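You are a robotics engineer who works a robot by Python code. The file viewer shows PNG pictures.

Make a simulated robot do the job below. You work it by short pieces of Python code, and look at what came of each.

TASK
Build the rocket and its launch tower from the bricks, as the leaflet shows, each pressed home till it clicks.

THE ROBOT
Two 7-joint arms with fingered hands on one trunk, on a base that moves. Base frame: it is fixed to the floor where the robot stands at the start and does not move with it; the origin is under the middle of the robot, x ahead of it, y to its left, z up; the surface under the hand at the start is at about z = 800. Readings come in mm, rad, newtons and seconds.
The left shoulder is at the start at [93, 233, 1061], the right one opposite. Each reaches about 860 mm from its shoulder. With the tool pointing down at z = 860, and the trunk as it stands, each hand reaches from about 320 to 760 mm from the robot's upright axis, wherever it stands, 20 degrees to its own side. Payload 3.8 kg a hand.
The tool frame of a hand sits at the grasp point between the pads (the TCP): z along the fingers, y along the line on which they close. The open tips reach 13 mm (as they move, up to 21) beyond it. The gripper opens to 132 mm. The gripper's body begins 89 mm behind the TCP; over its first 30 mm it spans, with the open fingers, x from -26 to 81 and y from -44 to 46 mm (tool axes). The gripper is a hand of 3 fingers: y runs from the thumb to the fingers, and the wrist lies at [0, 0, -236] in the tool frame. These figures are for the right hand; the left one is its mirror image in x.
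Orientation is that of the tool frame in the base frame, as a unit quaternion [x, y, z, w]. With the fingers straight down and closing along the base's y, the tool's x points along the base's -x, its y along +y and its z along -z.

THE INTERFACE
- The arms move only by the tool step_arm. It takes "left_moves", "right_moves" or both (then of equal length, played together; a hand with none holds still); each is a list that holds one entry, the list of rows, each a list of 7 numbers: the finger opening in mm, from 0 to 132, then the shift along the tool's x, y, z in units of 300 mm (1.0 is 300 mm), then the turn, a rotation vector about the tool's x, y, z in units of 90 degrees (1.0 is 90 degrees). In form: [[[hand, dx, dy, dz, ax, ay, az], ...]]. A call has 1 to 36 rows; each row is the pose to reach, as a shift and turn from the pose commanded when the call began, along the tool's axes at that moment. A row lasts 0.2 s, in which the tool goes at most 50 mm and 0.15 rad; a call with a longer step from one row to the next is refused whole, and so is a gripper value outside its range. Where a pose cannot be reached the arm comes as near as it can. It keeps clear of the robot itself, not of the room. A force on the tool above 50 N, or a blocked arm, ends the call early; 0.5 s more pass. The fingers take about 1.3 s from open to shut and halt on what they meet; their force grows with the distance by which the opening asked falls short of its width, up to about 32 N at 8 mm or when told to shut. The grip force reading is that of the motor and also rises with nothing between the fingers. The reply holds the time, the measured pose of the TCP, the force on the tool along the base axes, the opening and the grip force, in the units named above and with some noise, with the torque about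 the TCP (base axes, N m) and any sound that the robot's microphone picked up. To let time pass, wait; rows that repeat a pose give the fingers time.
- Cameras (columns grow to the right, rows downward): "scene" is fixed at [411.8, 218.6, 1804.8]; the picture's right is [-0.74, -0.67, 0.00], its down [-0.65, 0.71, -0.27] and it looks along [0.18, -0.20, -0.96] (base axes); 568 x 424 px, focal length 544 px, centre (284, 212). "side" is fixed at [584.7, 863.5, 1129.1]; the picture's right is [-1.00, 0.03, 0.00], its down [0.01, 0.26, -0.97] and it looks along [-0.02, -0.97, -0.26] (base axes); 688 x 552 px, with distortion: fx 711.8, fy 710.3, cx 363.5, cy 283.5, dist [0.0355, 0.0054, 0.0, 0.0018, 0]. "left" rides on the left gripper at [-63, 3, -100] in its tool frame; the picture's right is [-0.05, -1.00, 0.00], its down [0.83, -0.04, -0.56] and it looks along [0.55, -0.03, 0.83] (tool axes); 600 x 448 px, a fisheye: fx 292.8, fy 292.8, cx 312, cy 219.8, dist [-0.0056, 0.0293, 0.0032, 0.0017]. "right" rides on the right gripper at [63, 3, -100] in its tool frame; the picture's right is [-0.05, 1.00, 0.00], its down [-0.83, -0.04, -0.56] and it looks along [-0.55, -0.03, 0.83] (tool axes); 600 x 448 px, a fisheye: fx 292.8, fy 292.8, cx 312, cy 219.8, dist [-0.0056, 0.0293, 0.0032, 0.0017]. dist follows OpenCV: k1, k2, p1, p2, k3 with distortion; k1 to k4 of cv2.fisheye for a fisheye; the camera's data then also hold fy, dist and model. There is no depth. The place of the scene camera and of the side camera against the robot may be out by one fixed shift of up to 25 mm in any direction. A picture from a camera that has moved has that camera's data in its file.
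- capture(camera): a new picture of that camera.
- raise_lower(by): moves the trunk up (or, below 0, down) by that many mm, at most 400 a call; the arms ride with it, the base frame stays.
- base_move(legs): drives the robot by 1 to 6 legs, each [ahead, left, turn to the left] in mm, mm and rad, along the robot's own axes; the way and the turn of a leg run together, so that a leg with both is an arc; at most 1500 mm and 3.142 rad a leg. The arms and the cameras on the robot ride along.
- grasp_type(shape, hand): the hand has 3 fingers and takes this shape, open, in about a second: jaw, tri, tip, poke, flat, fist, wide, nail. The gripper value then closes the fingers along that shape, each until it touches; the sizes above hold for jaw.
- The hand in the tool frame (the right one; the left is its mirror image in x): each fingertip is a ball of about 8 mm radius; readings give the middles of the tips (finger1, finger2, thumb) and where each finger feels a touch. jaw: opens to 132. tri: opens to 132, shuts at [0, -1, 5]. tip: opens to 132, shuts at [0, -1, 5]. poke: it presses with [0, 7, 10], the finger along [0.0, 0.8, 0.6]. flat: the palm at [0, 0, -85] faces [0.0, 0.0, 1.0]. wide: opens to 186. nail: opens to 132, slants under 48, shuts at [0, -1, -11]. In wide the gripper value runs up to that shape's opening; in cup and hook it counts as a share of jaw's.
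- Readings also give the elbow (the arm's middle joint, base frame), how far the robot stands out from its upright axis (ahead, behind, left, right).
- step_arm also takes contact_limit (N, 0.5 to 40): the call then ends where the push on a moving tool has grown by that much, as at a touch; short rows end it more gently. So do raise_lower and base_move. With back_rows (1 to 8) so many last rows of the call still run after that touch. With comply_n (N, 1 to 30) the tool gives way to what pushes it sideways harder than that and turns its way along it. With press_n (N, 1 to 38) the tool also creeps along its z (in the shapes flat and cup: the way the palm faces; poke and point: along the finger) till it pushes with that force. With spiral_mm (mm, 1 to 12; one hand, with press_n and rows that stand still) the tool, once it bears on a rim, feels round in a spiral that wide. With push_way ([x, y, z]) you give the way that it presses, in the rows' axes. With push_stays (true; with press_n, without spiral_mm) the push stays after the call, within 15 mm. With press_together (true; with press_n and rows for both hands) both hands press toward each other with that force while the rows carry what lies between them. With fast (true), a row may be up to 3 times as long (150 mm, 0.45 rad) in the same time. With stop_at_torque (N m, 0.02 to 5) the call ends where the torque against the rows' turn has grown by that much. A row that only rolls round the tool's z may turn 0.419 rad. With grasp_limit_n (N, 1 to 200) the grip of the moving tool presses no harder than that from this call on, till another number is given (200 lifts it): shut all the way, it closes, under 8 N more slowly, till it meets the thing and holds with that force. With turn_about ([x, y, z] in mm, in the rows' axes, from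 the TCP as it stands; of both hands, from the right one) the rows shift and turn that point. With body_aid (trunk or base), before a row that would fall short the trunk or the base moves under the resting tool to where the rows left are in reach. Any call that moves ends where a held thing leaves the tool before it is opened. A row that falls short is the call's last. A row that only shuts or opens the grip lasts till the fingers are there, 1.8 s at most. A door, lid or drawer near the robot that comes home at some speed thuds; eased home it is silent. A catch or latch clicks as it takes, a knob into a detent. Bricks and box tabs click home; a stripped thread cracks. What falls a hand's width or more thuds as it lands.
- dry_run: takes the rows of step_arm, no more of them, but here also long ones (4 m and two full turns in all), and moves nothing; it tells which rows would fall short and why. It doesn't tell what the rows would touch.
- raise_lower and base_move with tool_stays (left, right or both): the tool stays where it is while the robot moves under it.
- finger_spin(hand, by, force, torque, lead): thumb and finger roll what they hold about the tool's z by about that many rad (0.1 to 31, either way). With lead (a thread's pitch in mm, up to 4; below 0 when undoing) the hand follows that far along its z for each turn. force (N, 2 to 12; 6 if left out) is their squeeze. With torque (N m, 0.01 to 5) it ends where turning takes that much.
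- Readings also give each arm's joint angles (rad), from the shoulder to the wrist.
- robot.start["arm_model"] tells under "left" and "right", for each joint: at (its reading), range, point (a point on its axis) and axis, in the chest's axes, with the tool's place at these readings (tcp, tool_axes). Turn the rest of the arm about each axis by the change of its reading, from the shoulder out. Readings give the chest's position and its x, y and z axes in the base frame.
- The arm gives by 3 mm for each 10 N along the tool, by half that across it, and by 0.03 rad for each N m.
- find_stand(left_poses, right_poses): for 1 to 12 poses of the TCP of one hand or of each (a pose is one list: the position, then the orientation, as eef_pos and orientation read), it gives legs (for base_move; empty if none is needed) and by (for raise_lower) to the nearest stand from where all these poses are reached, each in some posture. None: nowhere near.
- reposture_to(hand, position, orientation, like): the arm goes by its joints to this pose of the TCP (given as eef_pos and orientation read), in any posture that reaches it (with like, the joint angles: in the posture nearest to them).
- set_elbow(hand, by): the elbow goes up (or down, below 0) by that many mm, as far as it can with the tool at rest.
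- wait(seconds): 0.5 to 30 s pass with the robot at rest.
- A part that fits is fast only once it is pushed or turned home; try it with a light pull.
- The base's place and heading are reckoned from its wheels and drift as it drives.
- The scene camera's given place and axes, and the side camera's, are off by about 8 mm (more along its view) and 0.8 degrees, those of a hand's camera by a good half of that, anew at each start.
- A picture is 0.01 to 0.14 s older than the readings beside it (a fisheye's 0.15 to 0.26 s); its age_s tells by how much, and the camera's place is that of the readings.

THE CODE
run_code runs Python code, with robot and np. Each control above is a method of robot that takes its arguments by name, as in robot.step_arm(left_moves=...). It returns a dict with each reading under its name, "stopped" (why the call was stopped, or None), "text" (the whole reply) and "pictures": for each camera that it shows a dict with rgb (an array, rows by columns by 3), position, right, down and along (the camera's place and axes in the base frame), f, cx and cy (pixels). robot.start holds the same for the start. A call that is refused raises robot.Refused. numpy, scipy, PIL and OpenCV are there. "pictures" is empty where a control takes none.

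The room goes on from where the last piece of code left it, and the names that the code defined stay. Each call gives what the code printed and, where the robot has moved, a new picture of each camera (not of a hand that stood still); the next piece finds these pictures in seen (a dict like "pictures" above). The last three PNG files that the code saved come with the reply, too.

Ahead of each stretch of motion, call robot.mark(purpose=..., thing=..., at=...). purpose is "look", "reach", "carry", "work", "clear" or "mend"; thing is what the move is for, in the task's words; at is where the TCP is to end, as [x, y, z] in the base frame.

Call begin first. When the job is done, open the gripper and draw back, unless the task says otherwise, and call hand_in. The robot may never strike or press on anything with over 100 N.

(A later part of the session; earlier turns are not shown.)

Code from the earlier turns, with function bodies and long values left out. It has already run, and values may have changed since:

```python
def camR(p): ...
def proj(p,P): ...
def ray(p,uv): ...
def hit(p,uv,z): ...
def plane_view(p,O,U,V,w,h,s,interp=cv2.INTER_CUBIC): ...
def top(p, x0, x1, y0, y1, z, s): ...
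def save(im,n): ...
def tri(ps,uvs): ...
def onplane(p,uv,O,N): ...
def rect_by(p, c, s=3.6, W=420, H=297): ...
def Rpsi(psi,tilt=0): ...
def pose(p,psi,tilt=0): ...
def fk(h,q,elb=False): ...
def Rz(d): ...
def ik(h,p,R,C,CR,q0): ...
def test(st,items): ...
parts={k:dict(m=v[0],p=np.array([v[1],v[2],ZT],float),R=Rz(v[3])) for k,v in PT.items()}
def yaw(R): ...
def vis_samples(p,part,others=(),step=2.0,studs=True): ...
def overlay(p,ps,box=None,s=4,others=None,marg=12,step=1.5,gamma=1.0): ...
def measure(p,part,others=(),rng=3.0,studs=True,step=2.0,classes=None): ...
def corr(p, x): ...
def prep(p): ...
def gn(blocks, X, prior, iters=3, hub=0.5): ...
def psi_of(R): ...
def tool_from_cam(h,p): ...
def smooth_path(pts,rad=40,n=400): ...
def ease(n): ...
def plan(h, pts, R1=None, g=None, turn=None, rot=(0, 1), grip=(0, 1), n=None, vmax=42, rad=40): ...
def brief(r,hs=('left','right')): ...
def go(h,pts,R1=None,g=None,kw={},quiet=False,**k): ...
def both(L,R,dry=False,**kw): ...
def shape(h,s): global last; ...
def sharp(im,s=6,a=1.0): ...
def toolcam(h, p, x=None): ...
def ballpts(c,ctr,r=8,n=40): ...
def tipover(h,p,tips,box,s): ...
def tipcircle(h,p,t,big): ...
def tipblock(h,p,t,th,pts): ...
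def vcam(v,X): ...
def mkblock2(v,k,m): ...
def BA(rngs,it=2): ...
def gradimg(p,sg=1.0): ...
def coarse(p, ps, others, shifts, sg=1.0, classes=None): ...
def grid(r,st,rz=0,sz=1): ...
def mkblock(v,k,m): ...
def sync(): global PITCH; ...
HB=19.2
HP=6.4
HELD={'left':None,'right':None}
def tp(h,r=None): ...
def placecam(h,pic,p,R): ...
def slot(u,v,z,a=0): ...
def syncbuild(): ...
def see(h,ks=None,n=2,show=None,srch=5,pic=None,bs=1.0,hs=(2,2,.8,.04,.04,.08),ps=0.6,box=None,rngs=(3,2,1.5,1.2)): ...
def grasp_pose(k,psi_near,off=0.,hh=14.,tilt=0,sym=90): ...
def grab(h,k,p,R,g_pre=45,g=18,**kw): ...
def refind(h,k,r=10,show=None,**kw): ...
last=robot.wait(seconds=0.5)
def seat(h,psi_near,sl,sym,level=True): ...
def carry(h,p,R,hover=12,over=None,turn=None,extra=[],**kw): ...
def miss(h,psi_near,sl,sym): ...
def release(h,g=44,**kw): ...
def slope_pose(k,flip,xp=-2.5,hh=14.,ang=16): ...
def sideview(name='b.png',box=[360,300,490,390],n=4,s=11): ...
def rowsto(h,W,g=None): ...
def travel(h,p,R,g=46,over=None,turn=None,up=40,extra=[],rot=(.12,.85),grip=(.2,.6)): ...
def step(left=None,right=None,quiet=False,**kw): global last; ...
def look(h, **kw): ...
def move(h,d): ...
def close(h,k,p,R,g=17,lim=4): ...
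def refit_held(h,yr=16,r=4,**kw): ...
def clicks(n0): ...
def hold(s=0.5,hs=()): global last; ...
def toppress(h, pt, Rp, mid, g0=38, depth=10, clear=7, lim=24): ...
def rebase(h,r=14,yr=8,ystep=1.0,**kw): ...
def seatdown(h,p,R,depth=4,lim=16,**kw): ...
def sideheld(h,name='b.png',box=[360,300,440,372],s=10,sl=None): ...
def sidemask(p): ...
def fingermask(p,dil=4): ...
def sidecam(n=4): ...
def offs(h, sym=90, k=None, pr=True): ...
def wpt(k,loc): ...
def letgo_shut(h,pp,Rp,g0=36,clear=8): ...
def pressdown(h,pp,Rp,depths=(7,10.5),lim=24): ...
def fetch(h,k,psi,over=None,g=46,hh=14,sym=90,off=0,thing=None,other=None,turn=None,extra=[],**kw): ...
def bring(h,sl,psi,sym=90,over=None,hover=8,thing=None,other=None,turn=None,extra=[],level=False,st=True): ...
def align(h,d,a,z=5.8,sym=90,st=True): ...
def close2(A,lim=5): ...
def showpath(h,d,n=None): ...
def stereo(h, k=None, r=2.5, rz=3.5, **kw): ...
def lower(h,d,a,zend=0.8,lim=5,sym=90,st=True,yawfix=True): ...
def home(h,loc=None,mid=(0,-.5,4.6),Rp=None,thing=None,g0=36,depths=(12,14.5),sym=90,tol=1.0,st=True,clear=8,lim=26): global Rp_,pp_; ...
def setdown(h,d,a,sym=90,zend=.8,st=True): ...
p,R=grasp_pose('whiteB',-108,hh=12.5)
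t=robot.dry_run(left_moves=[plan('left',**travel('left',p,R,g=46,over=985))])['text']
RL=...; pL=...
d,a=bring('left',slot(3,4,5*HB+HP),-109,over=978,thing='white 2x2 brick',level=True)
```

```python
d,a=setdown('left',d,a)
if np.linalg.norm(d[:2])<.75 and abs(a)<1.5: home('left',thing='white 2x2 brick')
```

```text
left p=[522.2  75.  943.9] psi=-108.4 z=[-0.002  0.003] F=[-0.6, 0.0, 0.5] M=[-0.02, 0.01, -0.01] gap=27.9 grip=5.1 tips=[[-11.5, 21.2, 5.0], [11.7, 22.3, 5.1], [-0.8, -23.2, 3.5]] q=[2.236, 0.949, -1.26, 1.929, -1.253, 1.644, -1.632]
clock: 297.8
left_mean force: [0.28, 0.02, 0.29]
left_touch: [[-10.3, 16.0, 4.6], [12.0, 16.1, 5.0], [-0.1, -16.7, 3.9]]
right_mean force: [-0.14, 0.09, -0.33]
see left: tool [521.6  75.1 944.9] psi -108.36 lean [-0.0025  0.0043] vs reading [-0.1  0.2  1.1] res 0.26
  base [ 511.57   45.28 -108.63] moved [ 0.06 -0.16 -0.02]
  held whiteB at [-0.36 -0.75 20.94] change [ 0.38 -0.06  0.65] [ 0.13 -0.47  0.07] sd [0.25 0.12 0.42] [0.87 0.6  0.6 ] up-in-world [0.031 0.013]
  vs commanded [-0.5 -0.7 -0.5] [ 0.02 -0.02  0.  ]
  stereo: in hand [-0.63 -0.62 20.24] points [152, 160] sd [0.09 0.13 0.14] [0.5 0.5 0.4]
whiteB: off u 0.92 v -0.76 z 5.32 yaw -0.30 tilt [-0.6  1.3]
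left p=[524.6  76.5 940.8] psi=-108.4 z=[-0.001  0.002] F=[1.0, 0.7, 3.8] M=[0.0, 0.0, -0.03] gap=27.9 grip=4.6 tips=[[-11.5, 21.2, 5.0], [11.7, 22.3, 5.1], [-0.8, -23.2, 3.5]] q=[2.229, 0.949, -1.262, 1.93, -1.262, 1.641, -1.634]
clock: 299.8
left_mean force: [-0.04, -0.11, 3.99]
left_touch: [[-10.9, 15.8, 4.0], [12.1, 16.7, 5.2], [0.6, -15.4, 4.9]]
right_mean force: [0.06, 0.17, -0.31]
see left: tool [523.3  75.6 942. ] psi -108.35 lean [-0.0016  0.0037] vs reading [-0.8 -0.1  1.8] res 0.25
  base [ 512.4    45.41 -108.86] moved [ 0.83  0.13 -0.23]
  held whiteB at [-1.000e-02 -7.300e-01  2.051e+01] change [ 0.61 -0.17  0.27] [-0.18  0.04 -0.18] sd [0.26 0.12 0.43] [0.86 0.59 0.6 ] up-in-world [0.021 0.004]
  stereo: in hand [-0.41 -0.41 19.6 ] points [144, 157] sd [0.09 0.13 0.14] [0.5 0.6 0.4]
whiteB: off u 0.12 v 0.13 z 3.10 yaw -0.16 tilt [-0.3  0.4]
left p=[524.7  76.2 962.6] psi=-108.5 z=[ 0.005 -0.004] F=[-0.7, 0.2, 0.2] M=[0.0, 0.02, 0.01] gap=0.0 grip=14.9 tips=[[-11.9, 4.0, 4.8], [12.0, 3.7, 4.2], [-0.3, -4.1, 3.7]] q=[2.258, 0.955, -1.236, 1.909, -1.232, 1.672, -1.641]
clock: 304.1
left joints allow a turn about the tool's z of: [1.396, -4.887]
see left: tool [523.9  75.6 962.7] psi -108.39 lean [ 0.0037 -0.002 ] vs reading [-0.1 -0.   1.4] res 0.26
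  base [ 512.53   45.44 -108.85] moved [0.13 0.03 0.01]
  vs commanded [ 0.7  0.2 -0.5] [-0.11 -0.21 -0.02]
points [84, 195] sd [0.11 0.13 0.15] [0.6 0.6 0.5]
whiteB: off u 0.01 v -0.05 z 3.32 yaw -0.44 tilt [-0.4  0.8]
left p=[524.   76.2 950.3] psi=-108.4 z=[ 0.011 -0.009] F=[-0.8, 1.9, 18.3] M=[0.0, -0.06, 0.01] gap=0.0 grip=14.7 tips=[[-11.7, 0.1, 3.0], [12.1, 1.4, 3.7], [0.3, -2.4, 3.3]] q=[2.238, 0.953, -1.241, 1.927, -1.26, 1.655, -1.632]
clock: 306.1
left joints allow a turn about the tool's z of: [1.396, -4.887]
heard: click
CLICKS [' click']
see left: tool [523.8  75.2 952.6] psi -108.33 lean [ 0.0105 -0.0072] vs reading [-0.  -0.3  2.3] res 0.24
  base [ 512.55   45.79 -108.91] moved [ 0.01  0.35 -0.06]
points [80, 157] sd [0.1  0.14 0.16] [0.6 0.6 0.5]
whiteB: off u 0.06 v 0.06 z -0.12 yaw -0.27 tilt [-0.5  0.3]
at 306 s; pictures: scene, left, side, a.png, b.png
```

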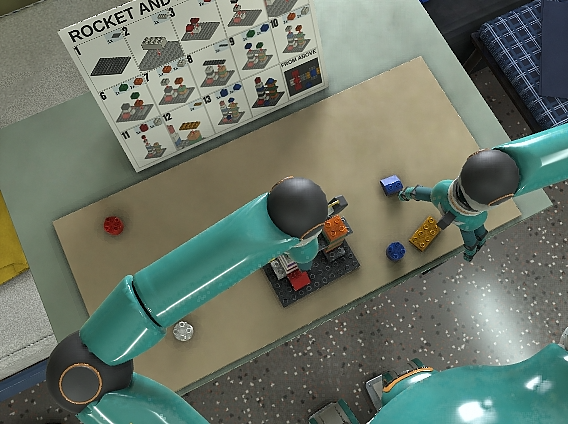

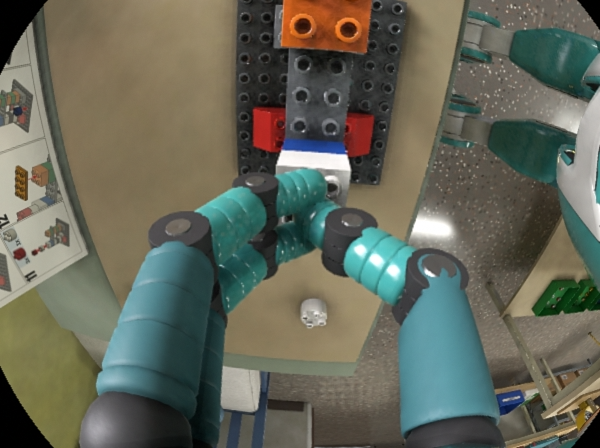

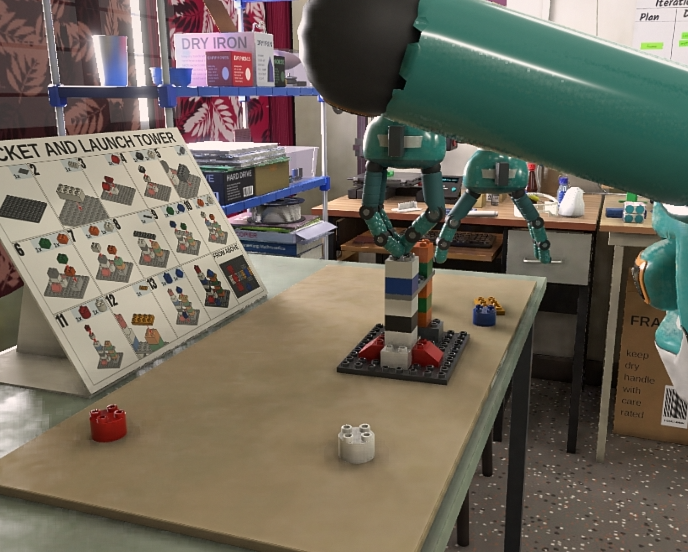

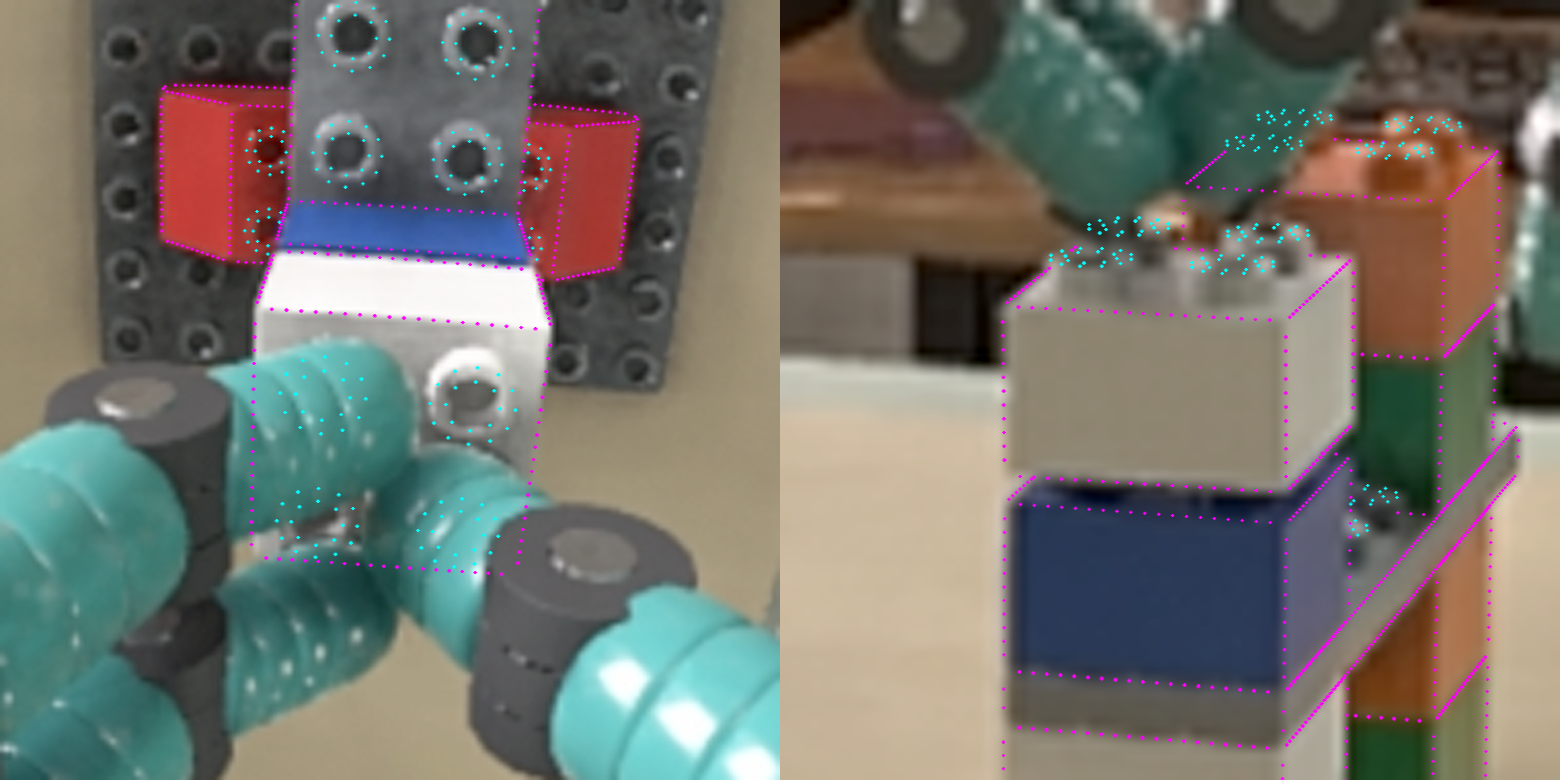

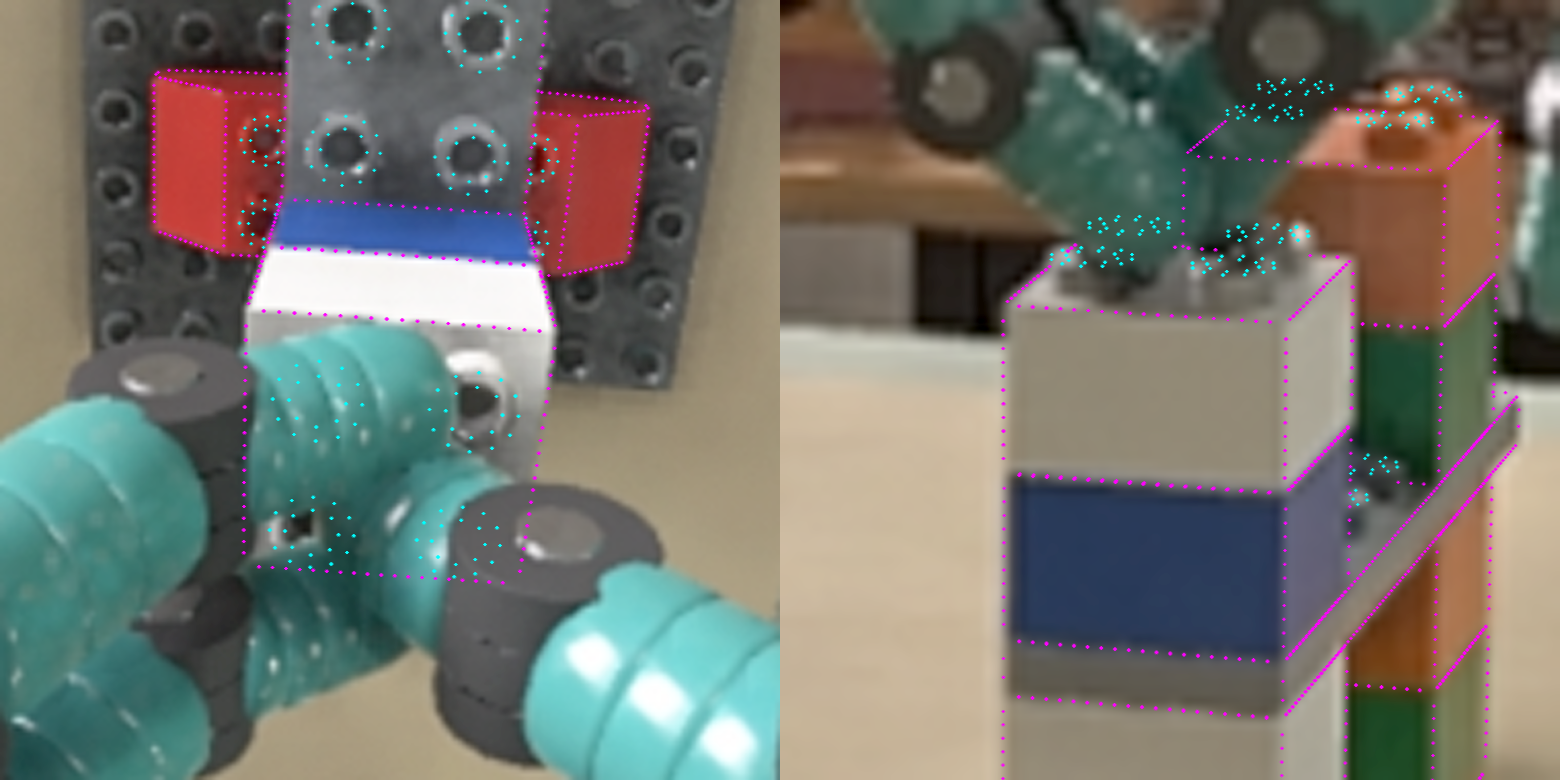

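```python
_gp=grasp_pose
def grasp_pose(k,psi_near,off=0.,hh=14.,tilt=0,sym=90):
    p,R=_gp(k,psi_near,off=off,hh=hh,tilt=tilt,sym=sym)
    return (p-R@[0,1.9,0],R) if 'round' in k else (p,R)
pL,RL=fetch('left','whiteround',-95,over=985,hh=12,g=44,thing='round white brick',box=[200,100,440,300],bs=.2)
print(yaw(parts['whiteround']['R']))
```

```text
left p=[577.4 291.8 825.6] psi=-86.2 z=[-0.001 -0.001] F=[0.1, 0.6, 0.4] M=[-0.01, 0.0, -0.04] gap=43.5 grip=0.1 tips=[[-11.6, 30.3, 3.8], [11.8, 30.4, 5.6], [0.0, -31.3, 3.1]] q=[1.84, 1.618, -1.333, 2.243, -1.466, 1.393, -1.695]
clock: 308.8
left joints allow a turn about the tool's z of: [1.222, -4.712]
see left: tool [578.4 291.5 828.3] psi -86.24 lean [ 0.0002 -0.0017] vs reading [0.7 0.3 2.4] res 0.27
  vs commanded [ 0.3 -0.3  0.8] [-0.1  -0.01  0.02]
grasp correction [-0.6  0.2 -0.8] -0.2
3.5783905260474453
at 309 s; pictures: scene, left, side, a.png
```

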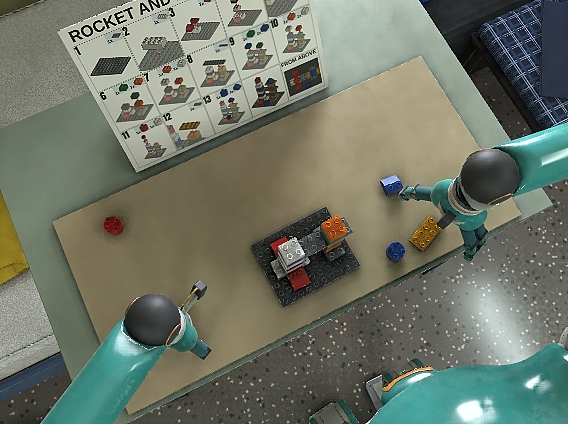

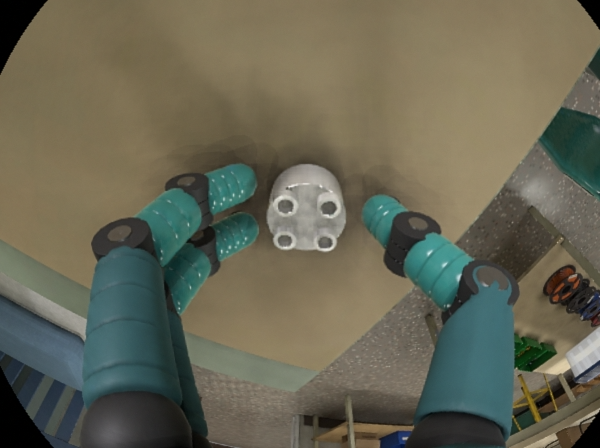

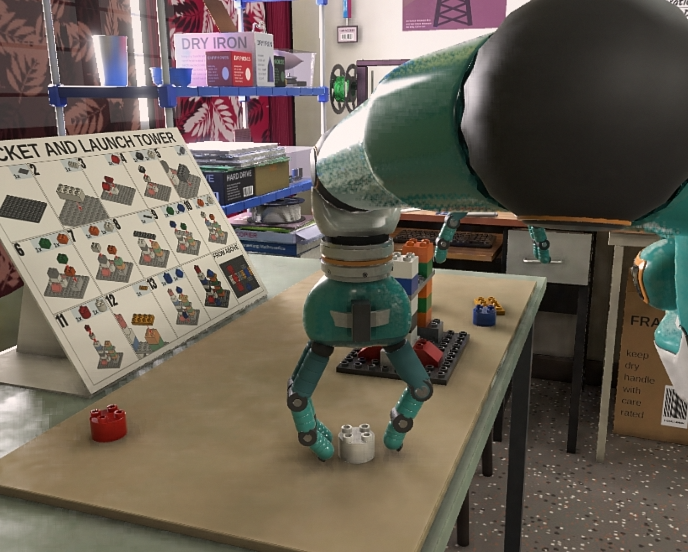

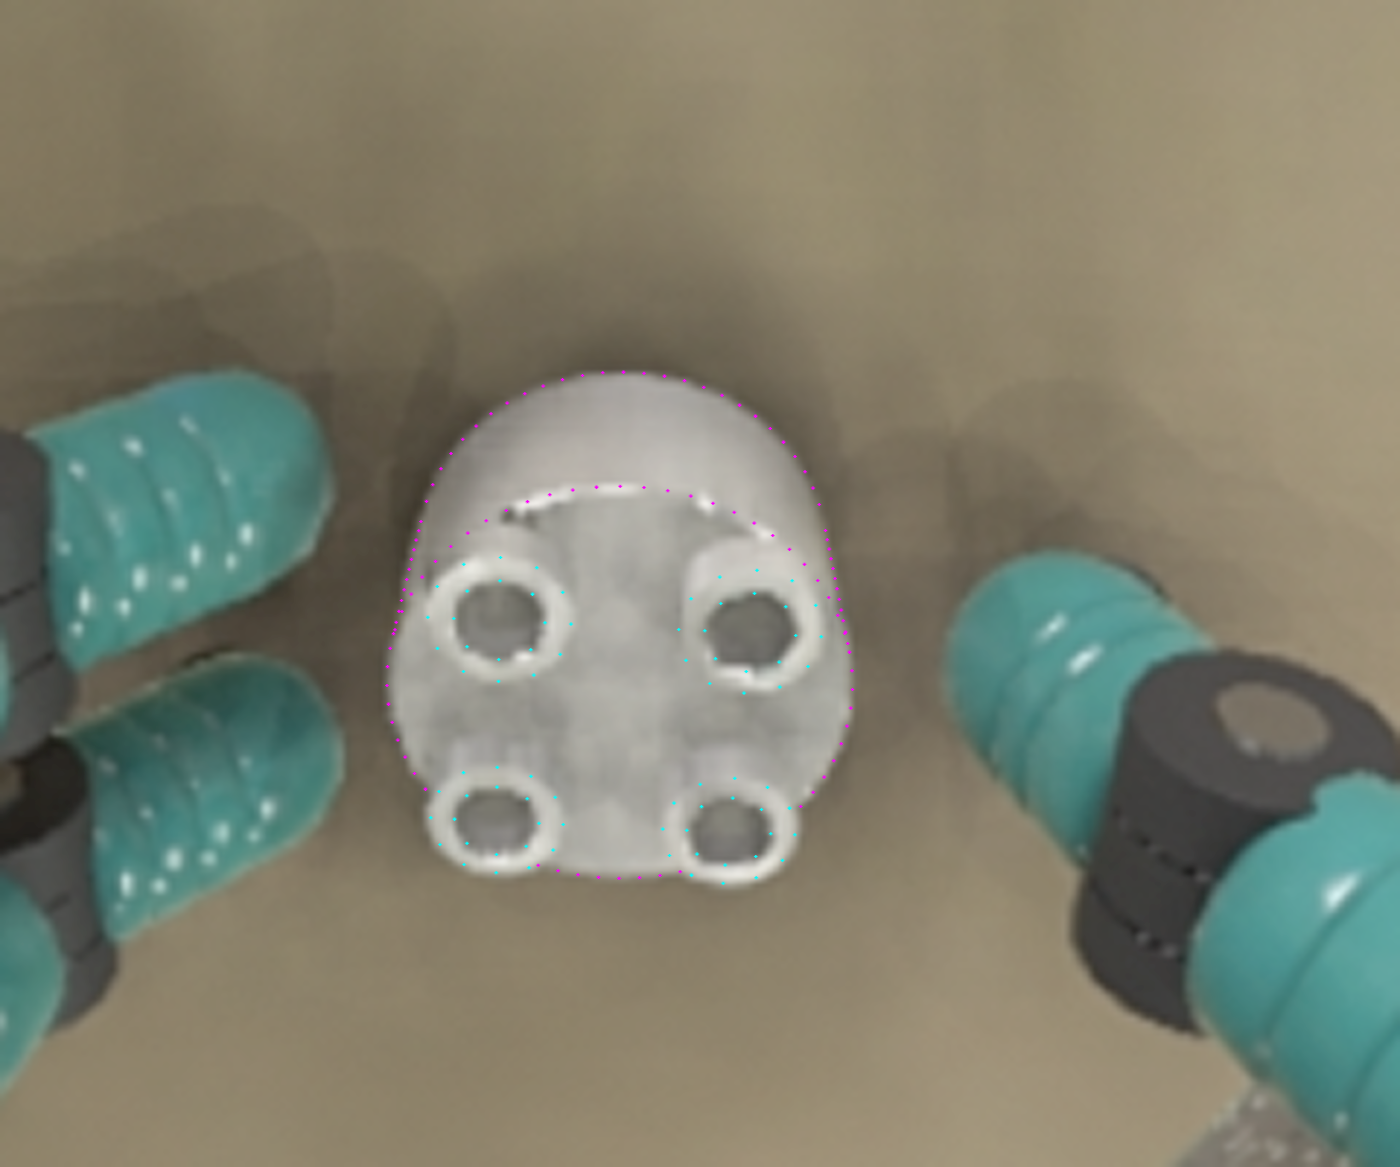

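```python
close('left','whiteround',pL,RL,g=12,lim=5); hold(.5,hs=['left'])
see('left',bs=.2,show='a.png',box=[200,100,440,300],hs=(2,2,.8,.04,.04,.15))
```

```text
left p=[578.3 292.  825.3] psi=-86.2 z=[ 0.001 -0.001] F=[-0.5, -0.2, -0.4] M=[-0.02, -0.01, -0.02] gap=26.1 grip=5.2 tips=[[-11.8, 20.8, 5.1], [12.2, 20.6, 5.0], [0.6, -21.1, 3.3]] q=[1.838, 1.618, -1.333, 2.243, -1.468, 1.391, -1.695]
clock: 310.4
left_touch: [[-7.4, 15.3, 4.8], [7.9, 15.0, 5.4], [-0.7, -13.8, 3.8]]
left joints allow a turn about the tool's z of: [1.222, -4.712]
left p=[578.3 292.  825.4] psi=-86.2 z=[ 0.001 -0.001] F=[-0.2, 0.2, -0.3] M=[-0.02, 0.0, -0.01] gap=25.0 grip=4.8 tips=[[-11.8, 20.8, 5.1], [12.2, 20.6, 5.0], [0.6, -21.1, 3.3]] q=[1.838, 1.618, -1.333, 2.243, -1.468, 1.391, -1.695]
clock: 310.9
left_mean force: [0.01, 0.19, 0.05]
left_touch: [[-8.7, 15.4, 5.3], [8.2, 15.8, 5.1], [0.5, -13.7, 4.0]]
right_mean force: [-0.24, 0.04, -0.19]
see left: tool [577.9 291.  825.3] psi -86.26 lean [-0.0002 -0.0007] vs reading [0. 0. 0.] res 0.21
  held whiteround at [ 0.49  1.13 16.91] change [ 0.37 -0.28 -0.1 ] [0.44 0.62 0.35] sd [0.29 0.13 0.45] [0.71 0.62 0.76] up-in-world [ 0.008 -0.01 ]
at 311 s; pictures: scene, left, side, a.png
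```

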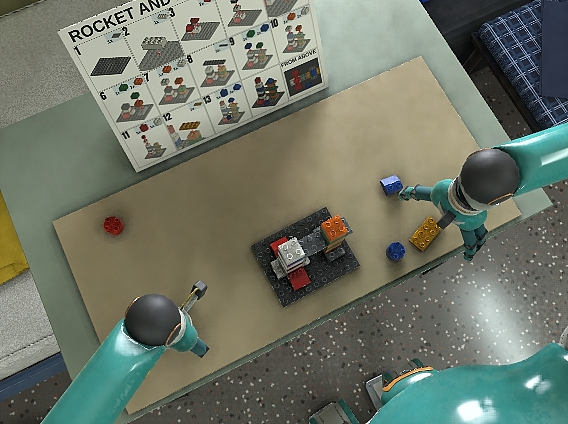

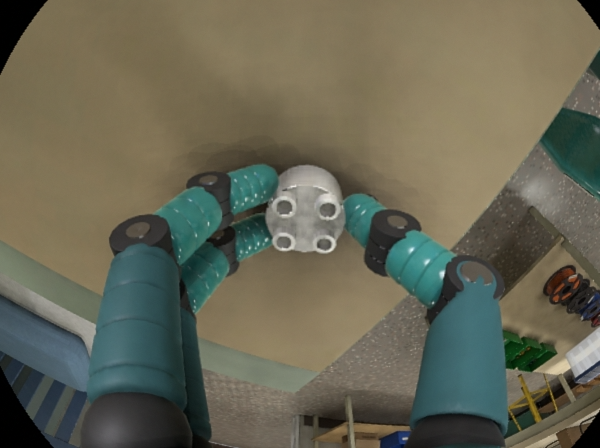

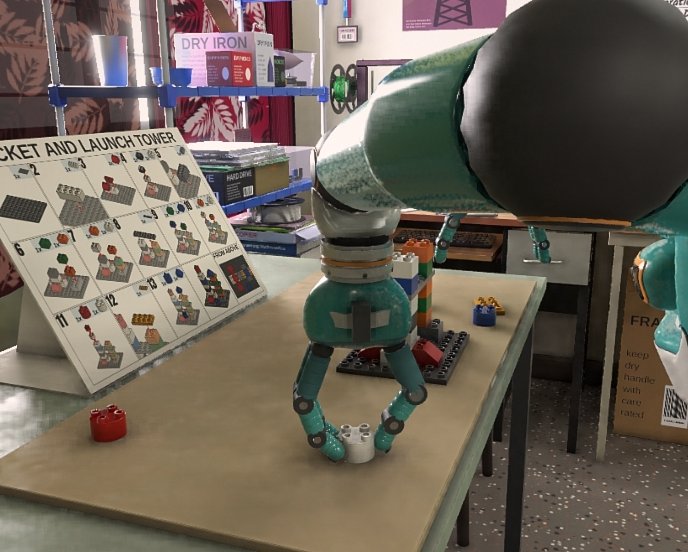

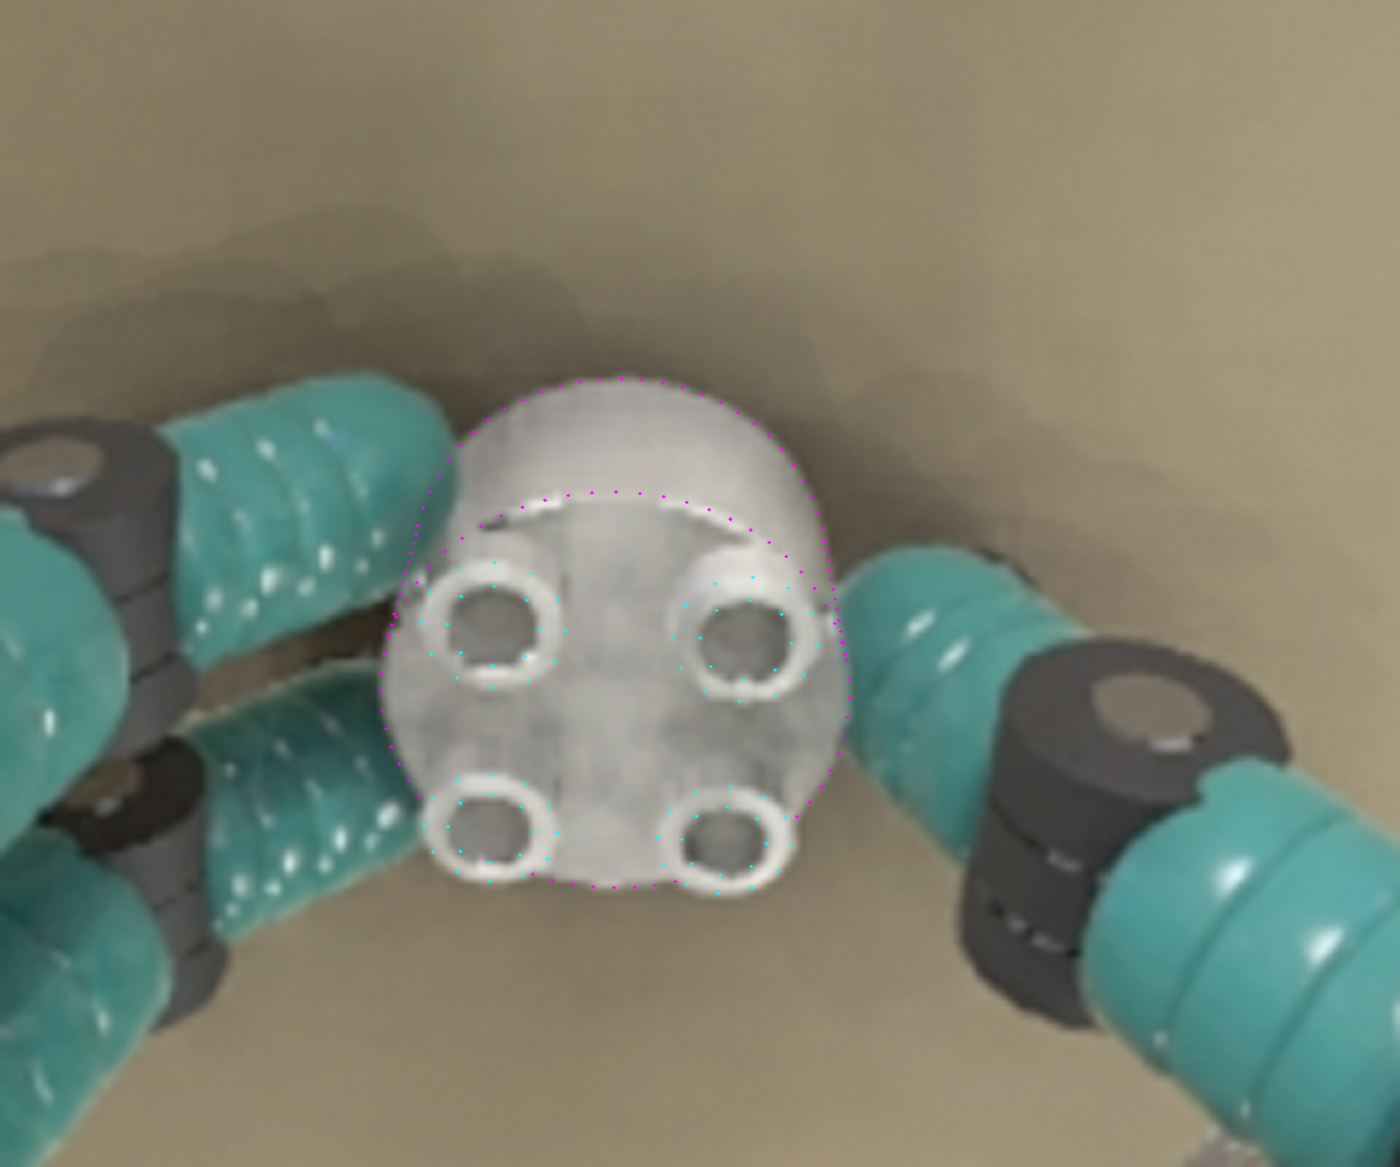

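```python
d,a=bring('left',slot(3,4,6*HB+HP),-109,over=995,hover=9,thing='round white brick',level=True)
```

```text
left p=[522.   76.2 961.1] psi=-108.4 z=[-0.001  0.004] F=[-0.7, 1.0, 0.3] M=[0.0, 0.01, -0.02] gap=25.2 grip=4.7 tips=[[-12.9, 19.0, 4.7], [12.4, 20.1, 5.0], [0.6, -21.1, 3.3]] q=[2.255, 0.948, -1.229, 1.908, -1.229, 1.682, -1.635]
clock: 313.7
left_touch: [[-8.5, 15.4, 5.0], [8.6, 14.8, 4.6], [-0.8, -14.0, 3.6]]
left joints allow a turn about the tool's z of: [1.396, -4.887]
see left: tool [521.8  75.8 962.8] psi -108.38 lean [-0.0017  0.0036] vs reading [-0.2  0.1  1.4] res 0.24
  base [ 512.71   45.73 -109.01] moved [ 0.17 -0.05 -0.11]
  held whiteround at [ 0.49  1.06 17.06] change [0.02 0.07 0.14] [ 0.67 -0.12 -0.44] sd [0.31 0.14 0.49] [0.74 0.72 0.79] up-in-world [ 0.017 -0.018]
  vs commanded [ 0.1  0.  -1.6] [0.21 0.09 0.17]
  stereo: in hand [-0.73  1.38 15.82] points [100, 146] sd [0.12 0.19 0.16] [0.7 0.6 0.8]
whiteround: off u 1.11 v 0.10 z 8.45 yaw 0.41 tilt [-0.2  0.7]
at 314 s; pictures: scene, left, side, a.png
```

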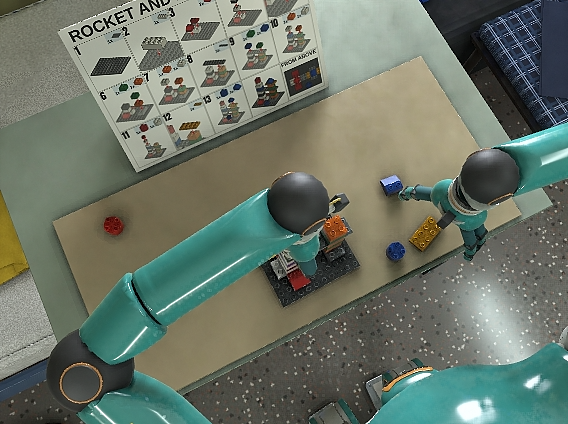

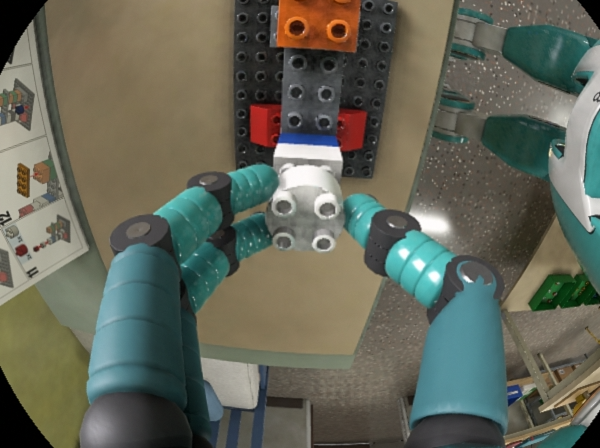

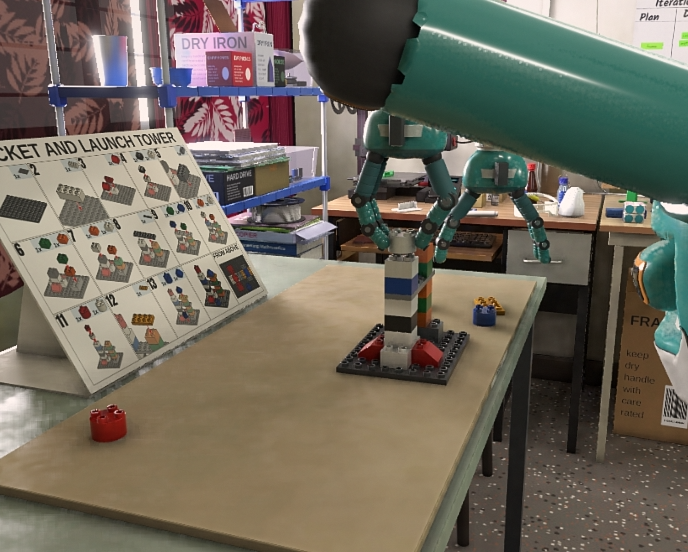

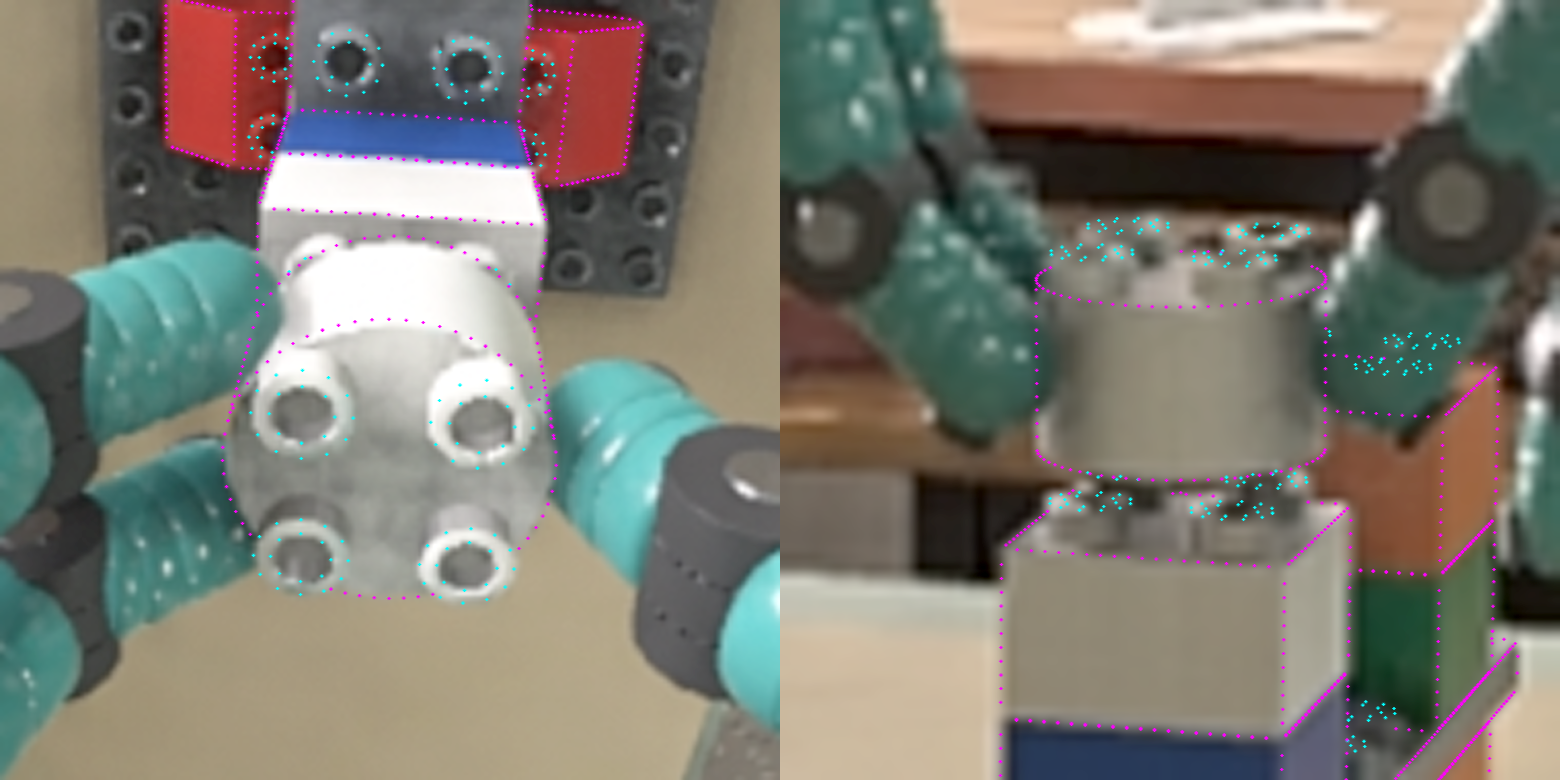

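```python
Uu=parts['base']['R']@[1,0,0]
d,a=lower('left',d-.4*Uu,a)
```

```text
left p=[522.8  76.8 956.1] psi=-108.4 z=[0.002 0.001] F=[0.1, 0.8, 3.5] M=[0.0, 0.0, 0.01] gap=25.0 grip=5.1 tips=[[-12.9, 19.0, 4.7], [12.4, 20.1, 5.0], [0.6, -21.1, 3.3]] q=[2.244, 0.949, -1.23, 1.916, -1.241, 1.674, -1.634]
clock: 316.5
left_mean force: [-0.13, 0.6, 3.0]
left_touch: [[-9.7, 15.3, 4.3], [9.0, 14.5, 5.4], [-0.5, -14.1, 4.1]]
right_mean force: [0.29, -0.22, -0.18]
see left: tool [522.1  76.3 957.2] psi -108.42 lean [-0.      0.0028] vs reading [-0.2 -0.3  2.1] res 0.24
  base [ 512.87   46.   -109.06] moved [ 0.15  0.26 -0.04]
  held whiteround at [ 0.26  1.13 16.16] change [ 0.88 -0.17  0.32] [0.4  0.62 0.24] sd [0.34 0.17 0.51] [0.78 0.77 0.78] up-in-world [ 0.014 -0.012]
  stereo: in hand [-0.52  1.29 15.46] points [105, 143] sd [0.12 0.18 0.15] [0.7 0.6 0.8]
whiteround: off u 0.67 v 0.11 z 3.23 yaw -0.07 tilt [-0.3  0.6]
at 316 s; pictures: scene, left, side, a.png
```

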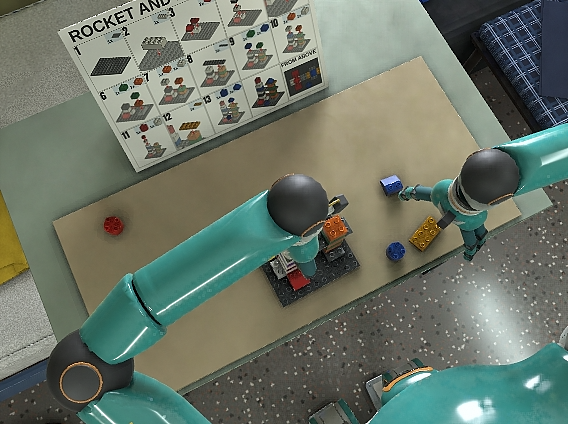

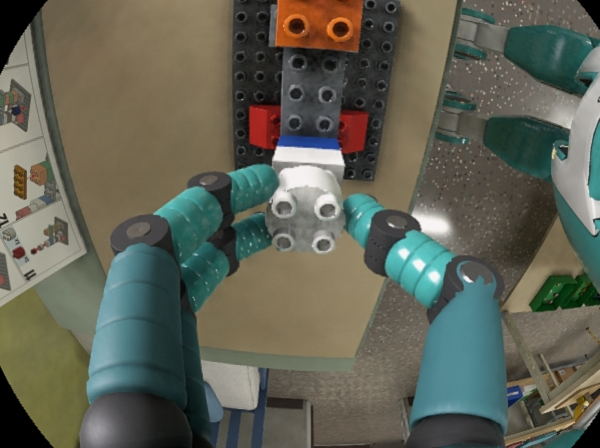

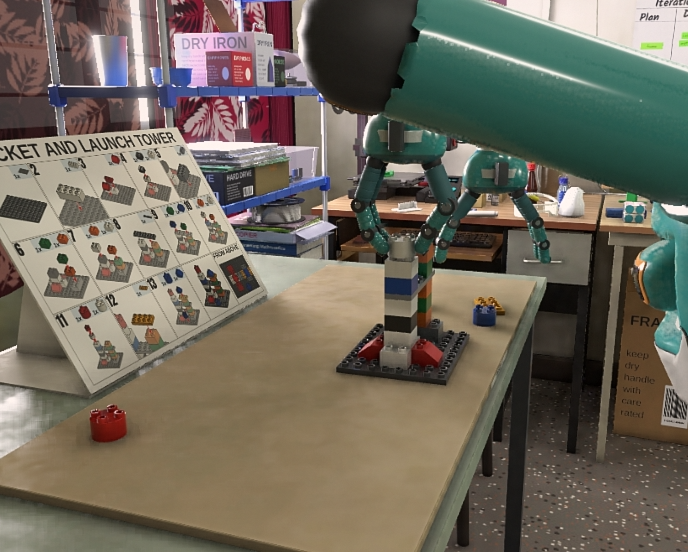

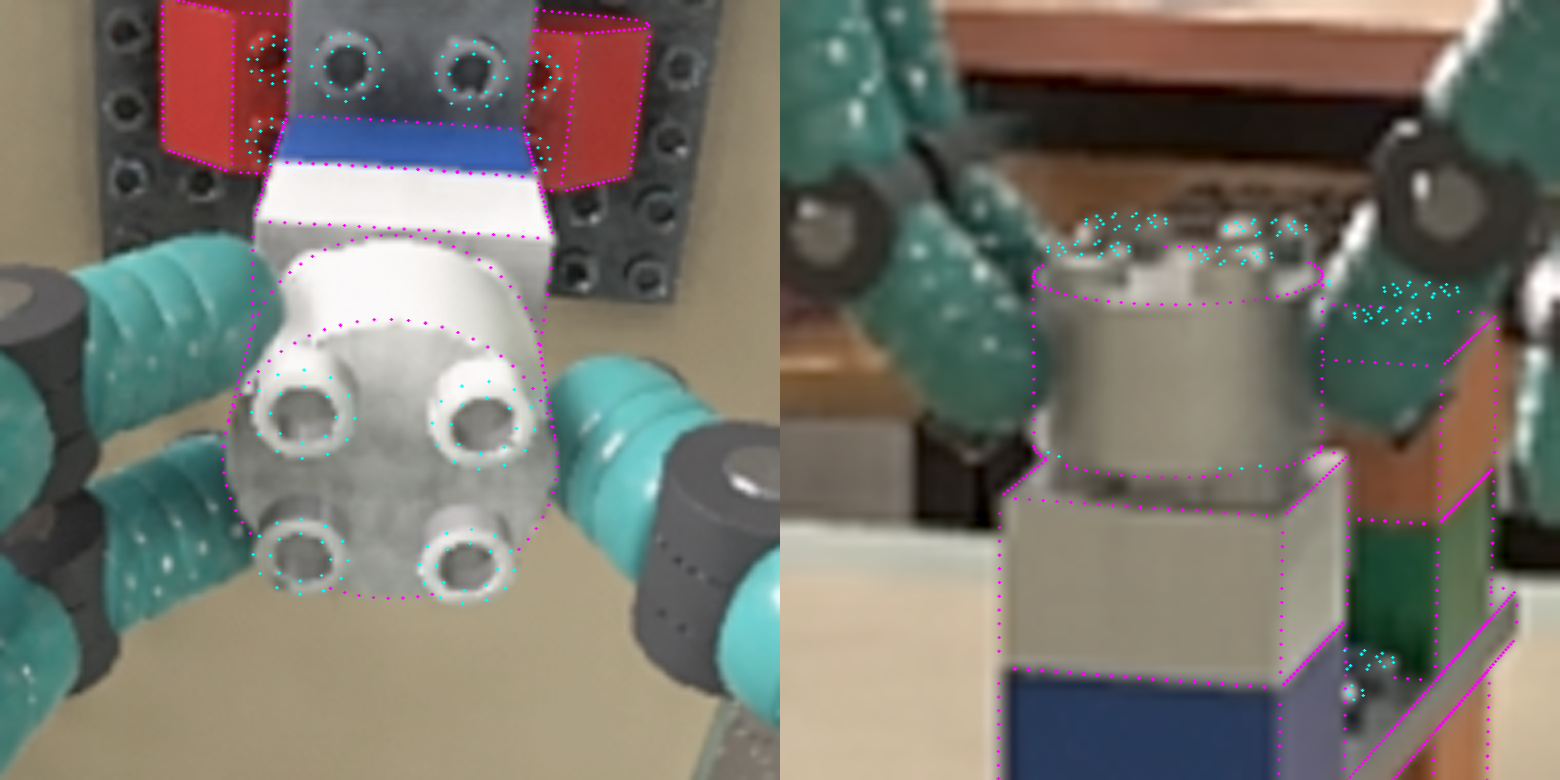

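```python
home('left',thing='round white brick',tol=1.2)
```

```text
left p=[523.4  76.2 981.4] psi=-108.4 z=[-0.001  0.002] F=[0.1, 0.1, 0.6] M=[0.04, -0.03, 0.06] gap=0.0 grip=14.5 tips=[[-11.5, 4.1, 5.3], [12.3, 4.5, 4.9], [0.2, -5.8, 3.4]] q=[2.281, 0.951, -1.22, 1.878, -1.199, 1.707, -1.653]
clock: 320.2
left joints allow a turn about the tool's z of: [1.396, -4.887]
see left: tool [523.6  76.6 982.6] psi -108.39 lean [-0.001   0.0032] vs reading [0.  0.1 1.8] res 0.24
  base [ 512.84   45.88 -109.02] moved [-0.03 -0.12  0.04]
  vs commanded [-0.1  0.7  0.2] [ 0.19  0.06 -0.01]
points [73, 160] sd [0.12 0.17 0.17] [0.7 0.7 1.9]
whiteround: off u 0.20 v 0.02 z 3.57 yaw 0.60 tilt [-0.9  0.1]
left p=[524.8  76.  970.7] psi=-108.2 z=[ 0.005 -0.006] F=[1.2, 1.3, 19.5] M=[0.0, -0.03, 0.0] gap=0.0 grip=14.8 tips=[[-12.1, -0.4, 2.9], [12.2, 0.1, 2.9], [0.3, -2.4, 1.9]] q=[2.257, 0.949, -1.223, 1.894, -1.229, 1.686, -1.648]
clock: 322.2
left joints allow a turn about the tool's z of: [1.396, -4.887]
heard: click
CLICKS [' click']
see left: tool [524.7  75.2 972. ] psi -108.32 lean [ 0.004  -0.0053] vs reading [-0.3 -0.3  1.8] res 0.24
  base [ 513.17   46.14 -109.02] moved [ 0.33  0.26 -0.  ]
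points [58, 131] sd [0.12 0.22 0.22] [1.  0.7 2.3]
whiteround: off u 0.04 v -0.05 z 0.15 yaw -0.01 tilt [-0.2  0. ]
at 322 s; pictures: scene, left, side, a.png, b.png
```

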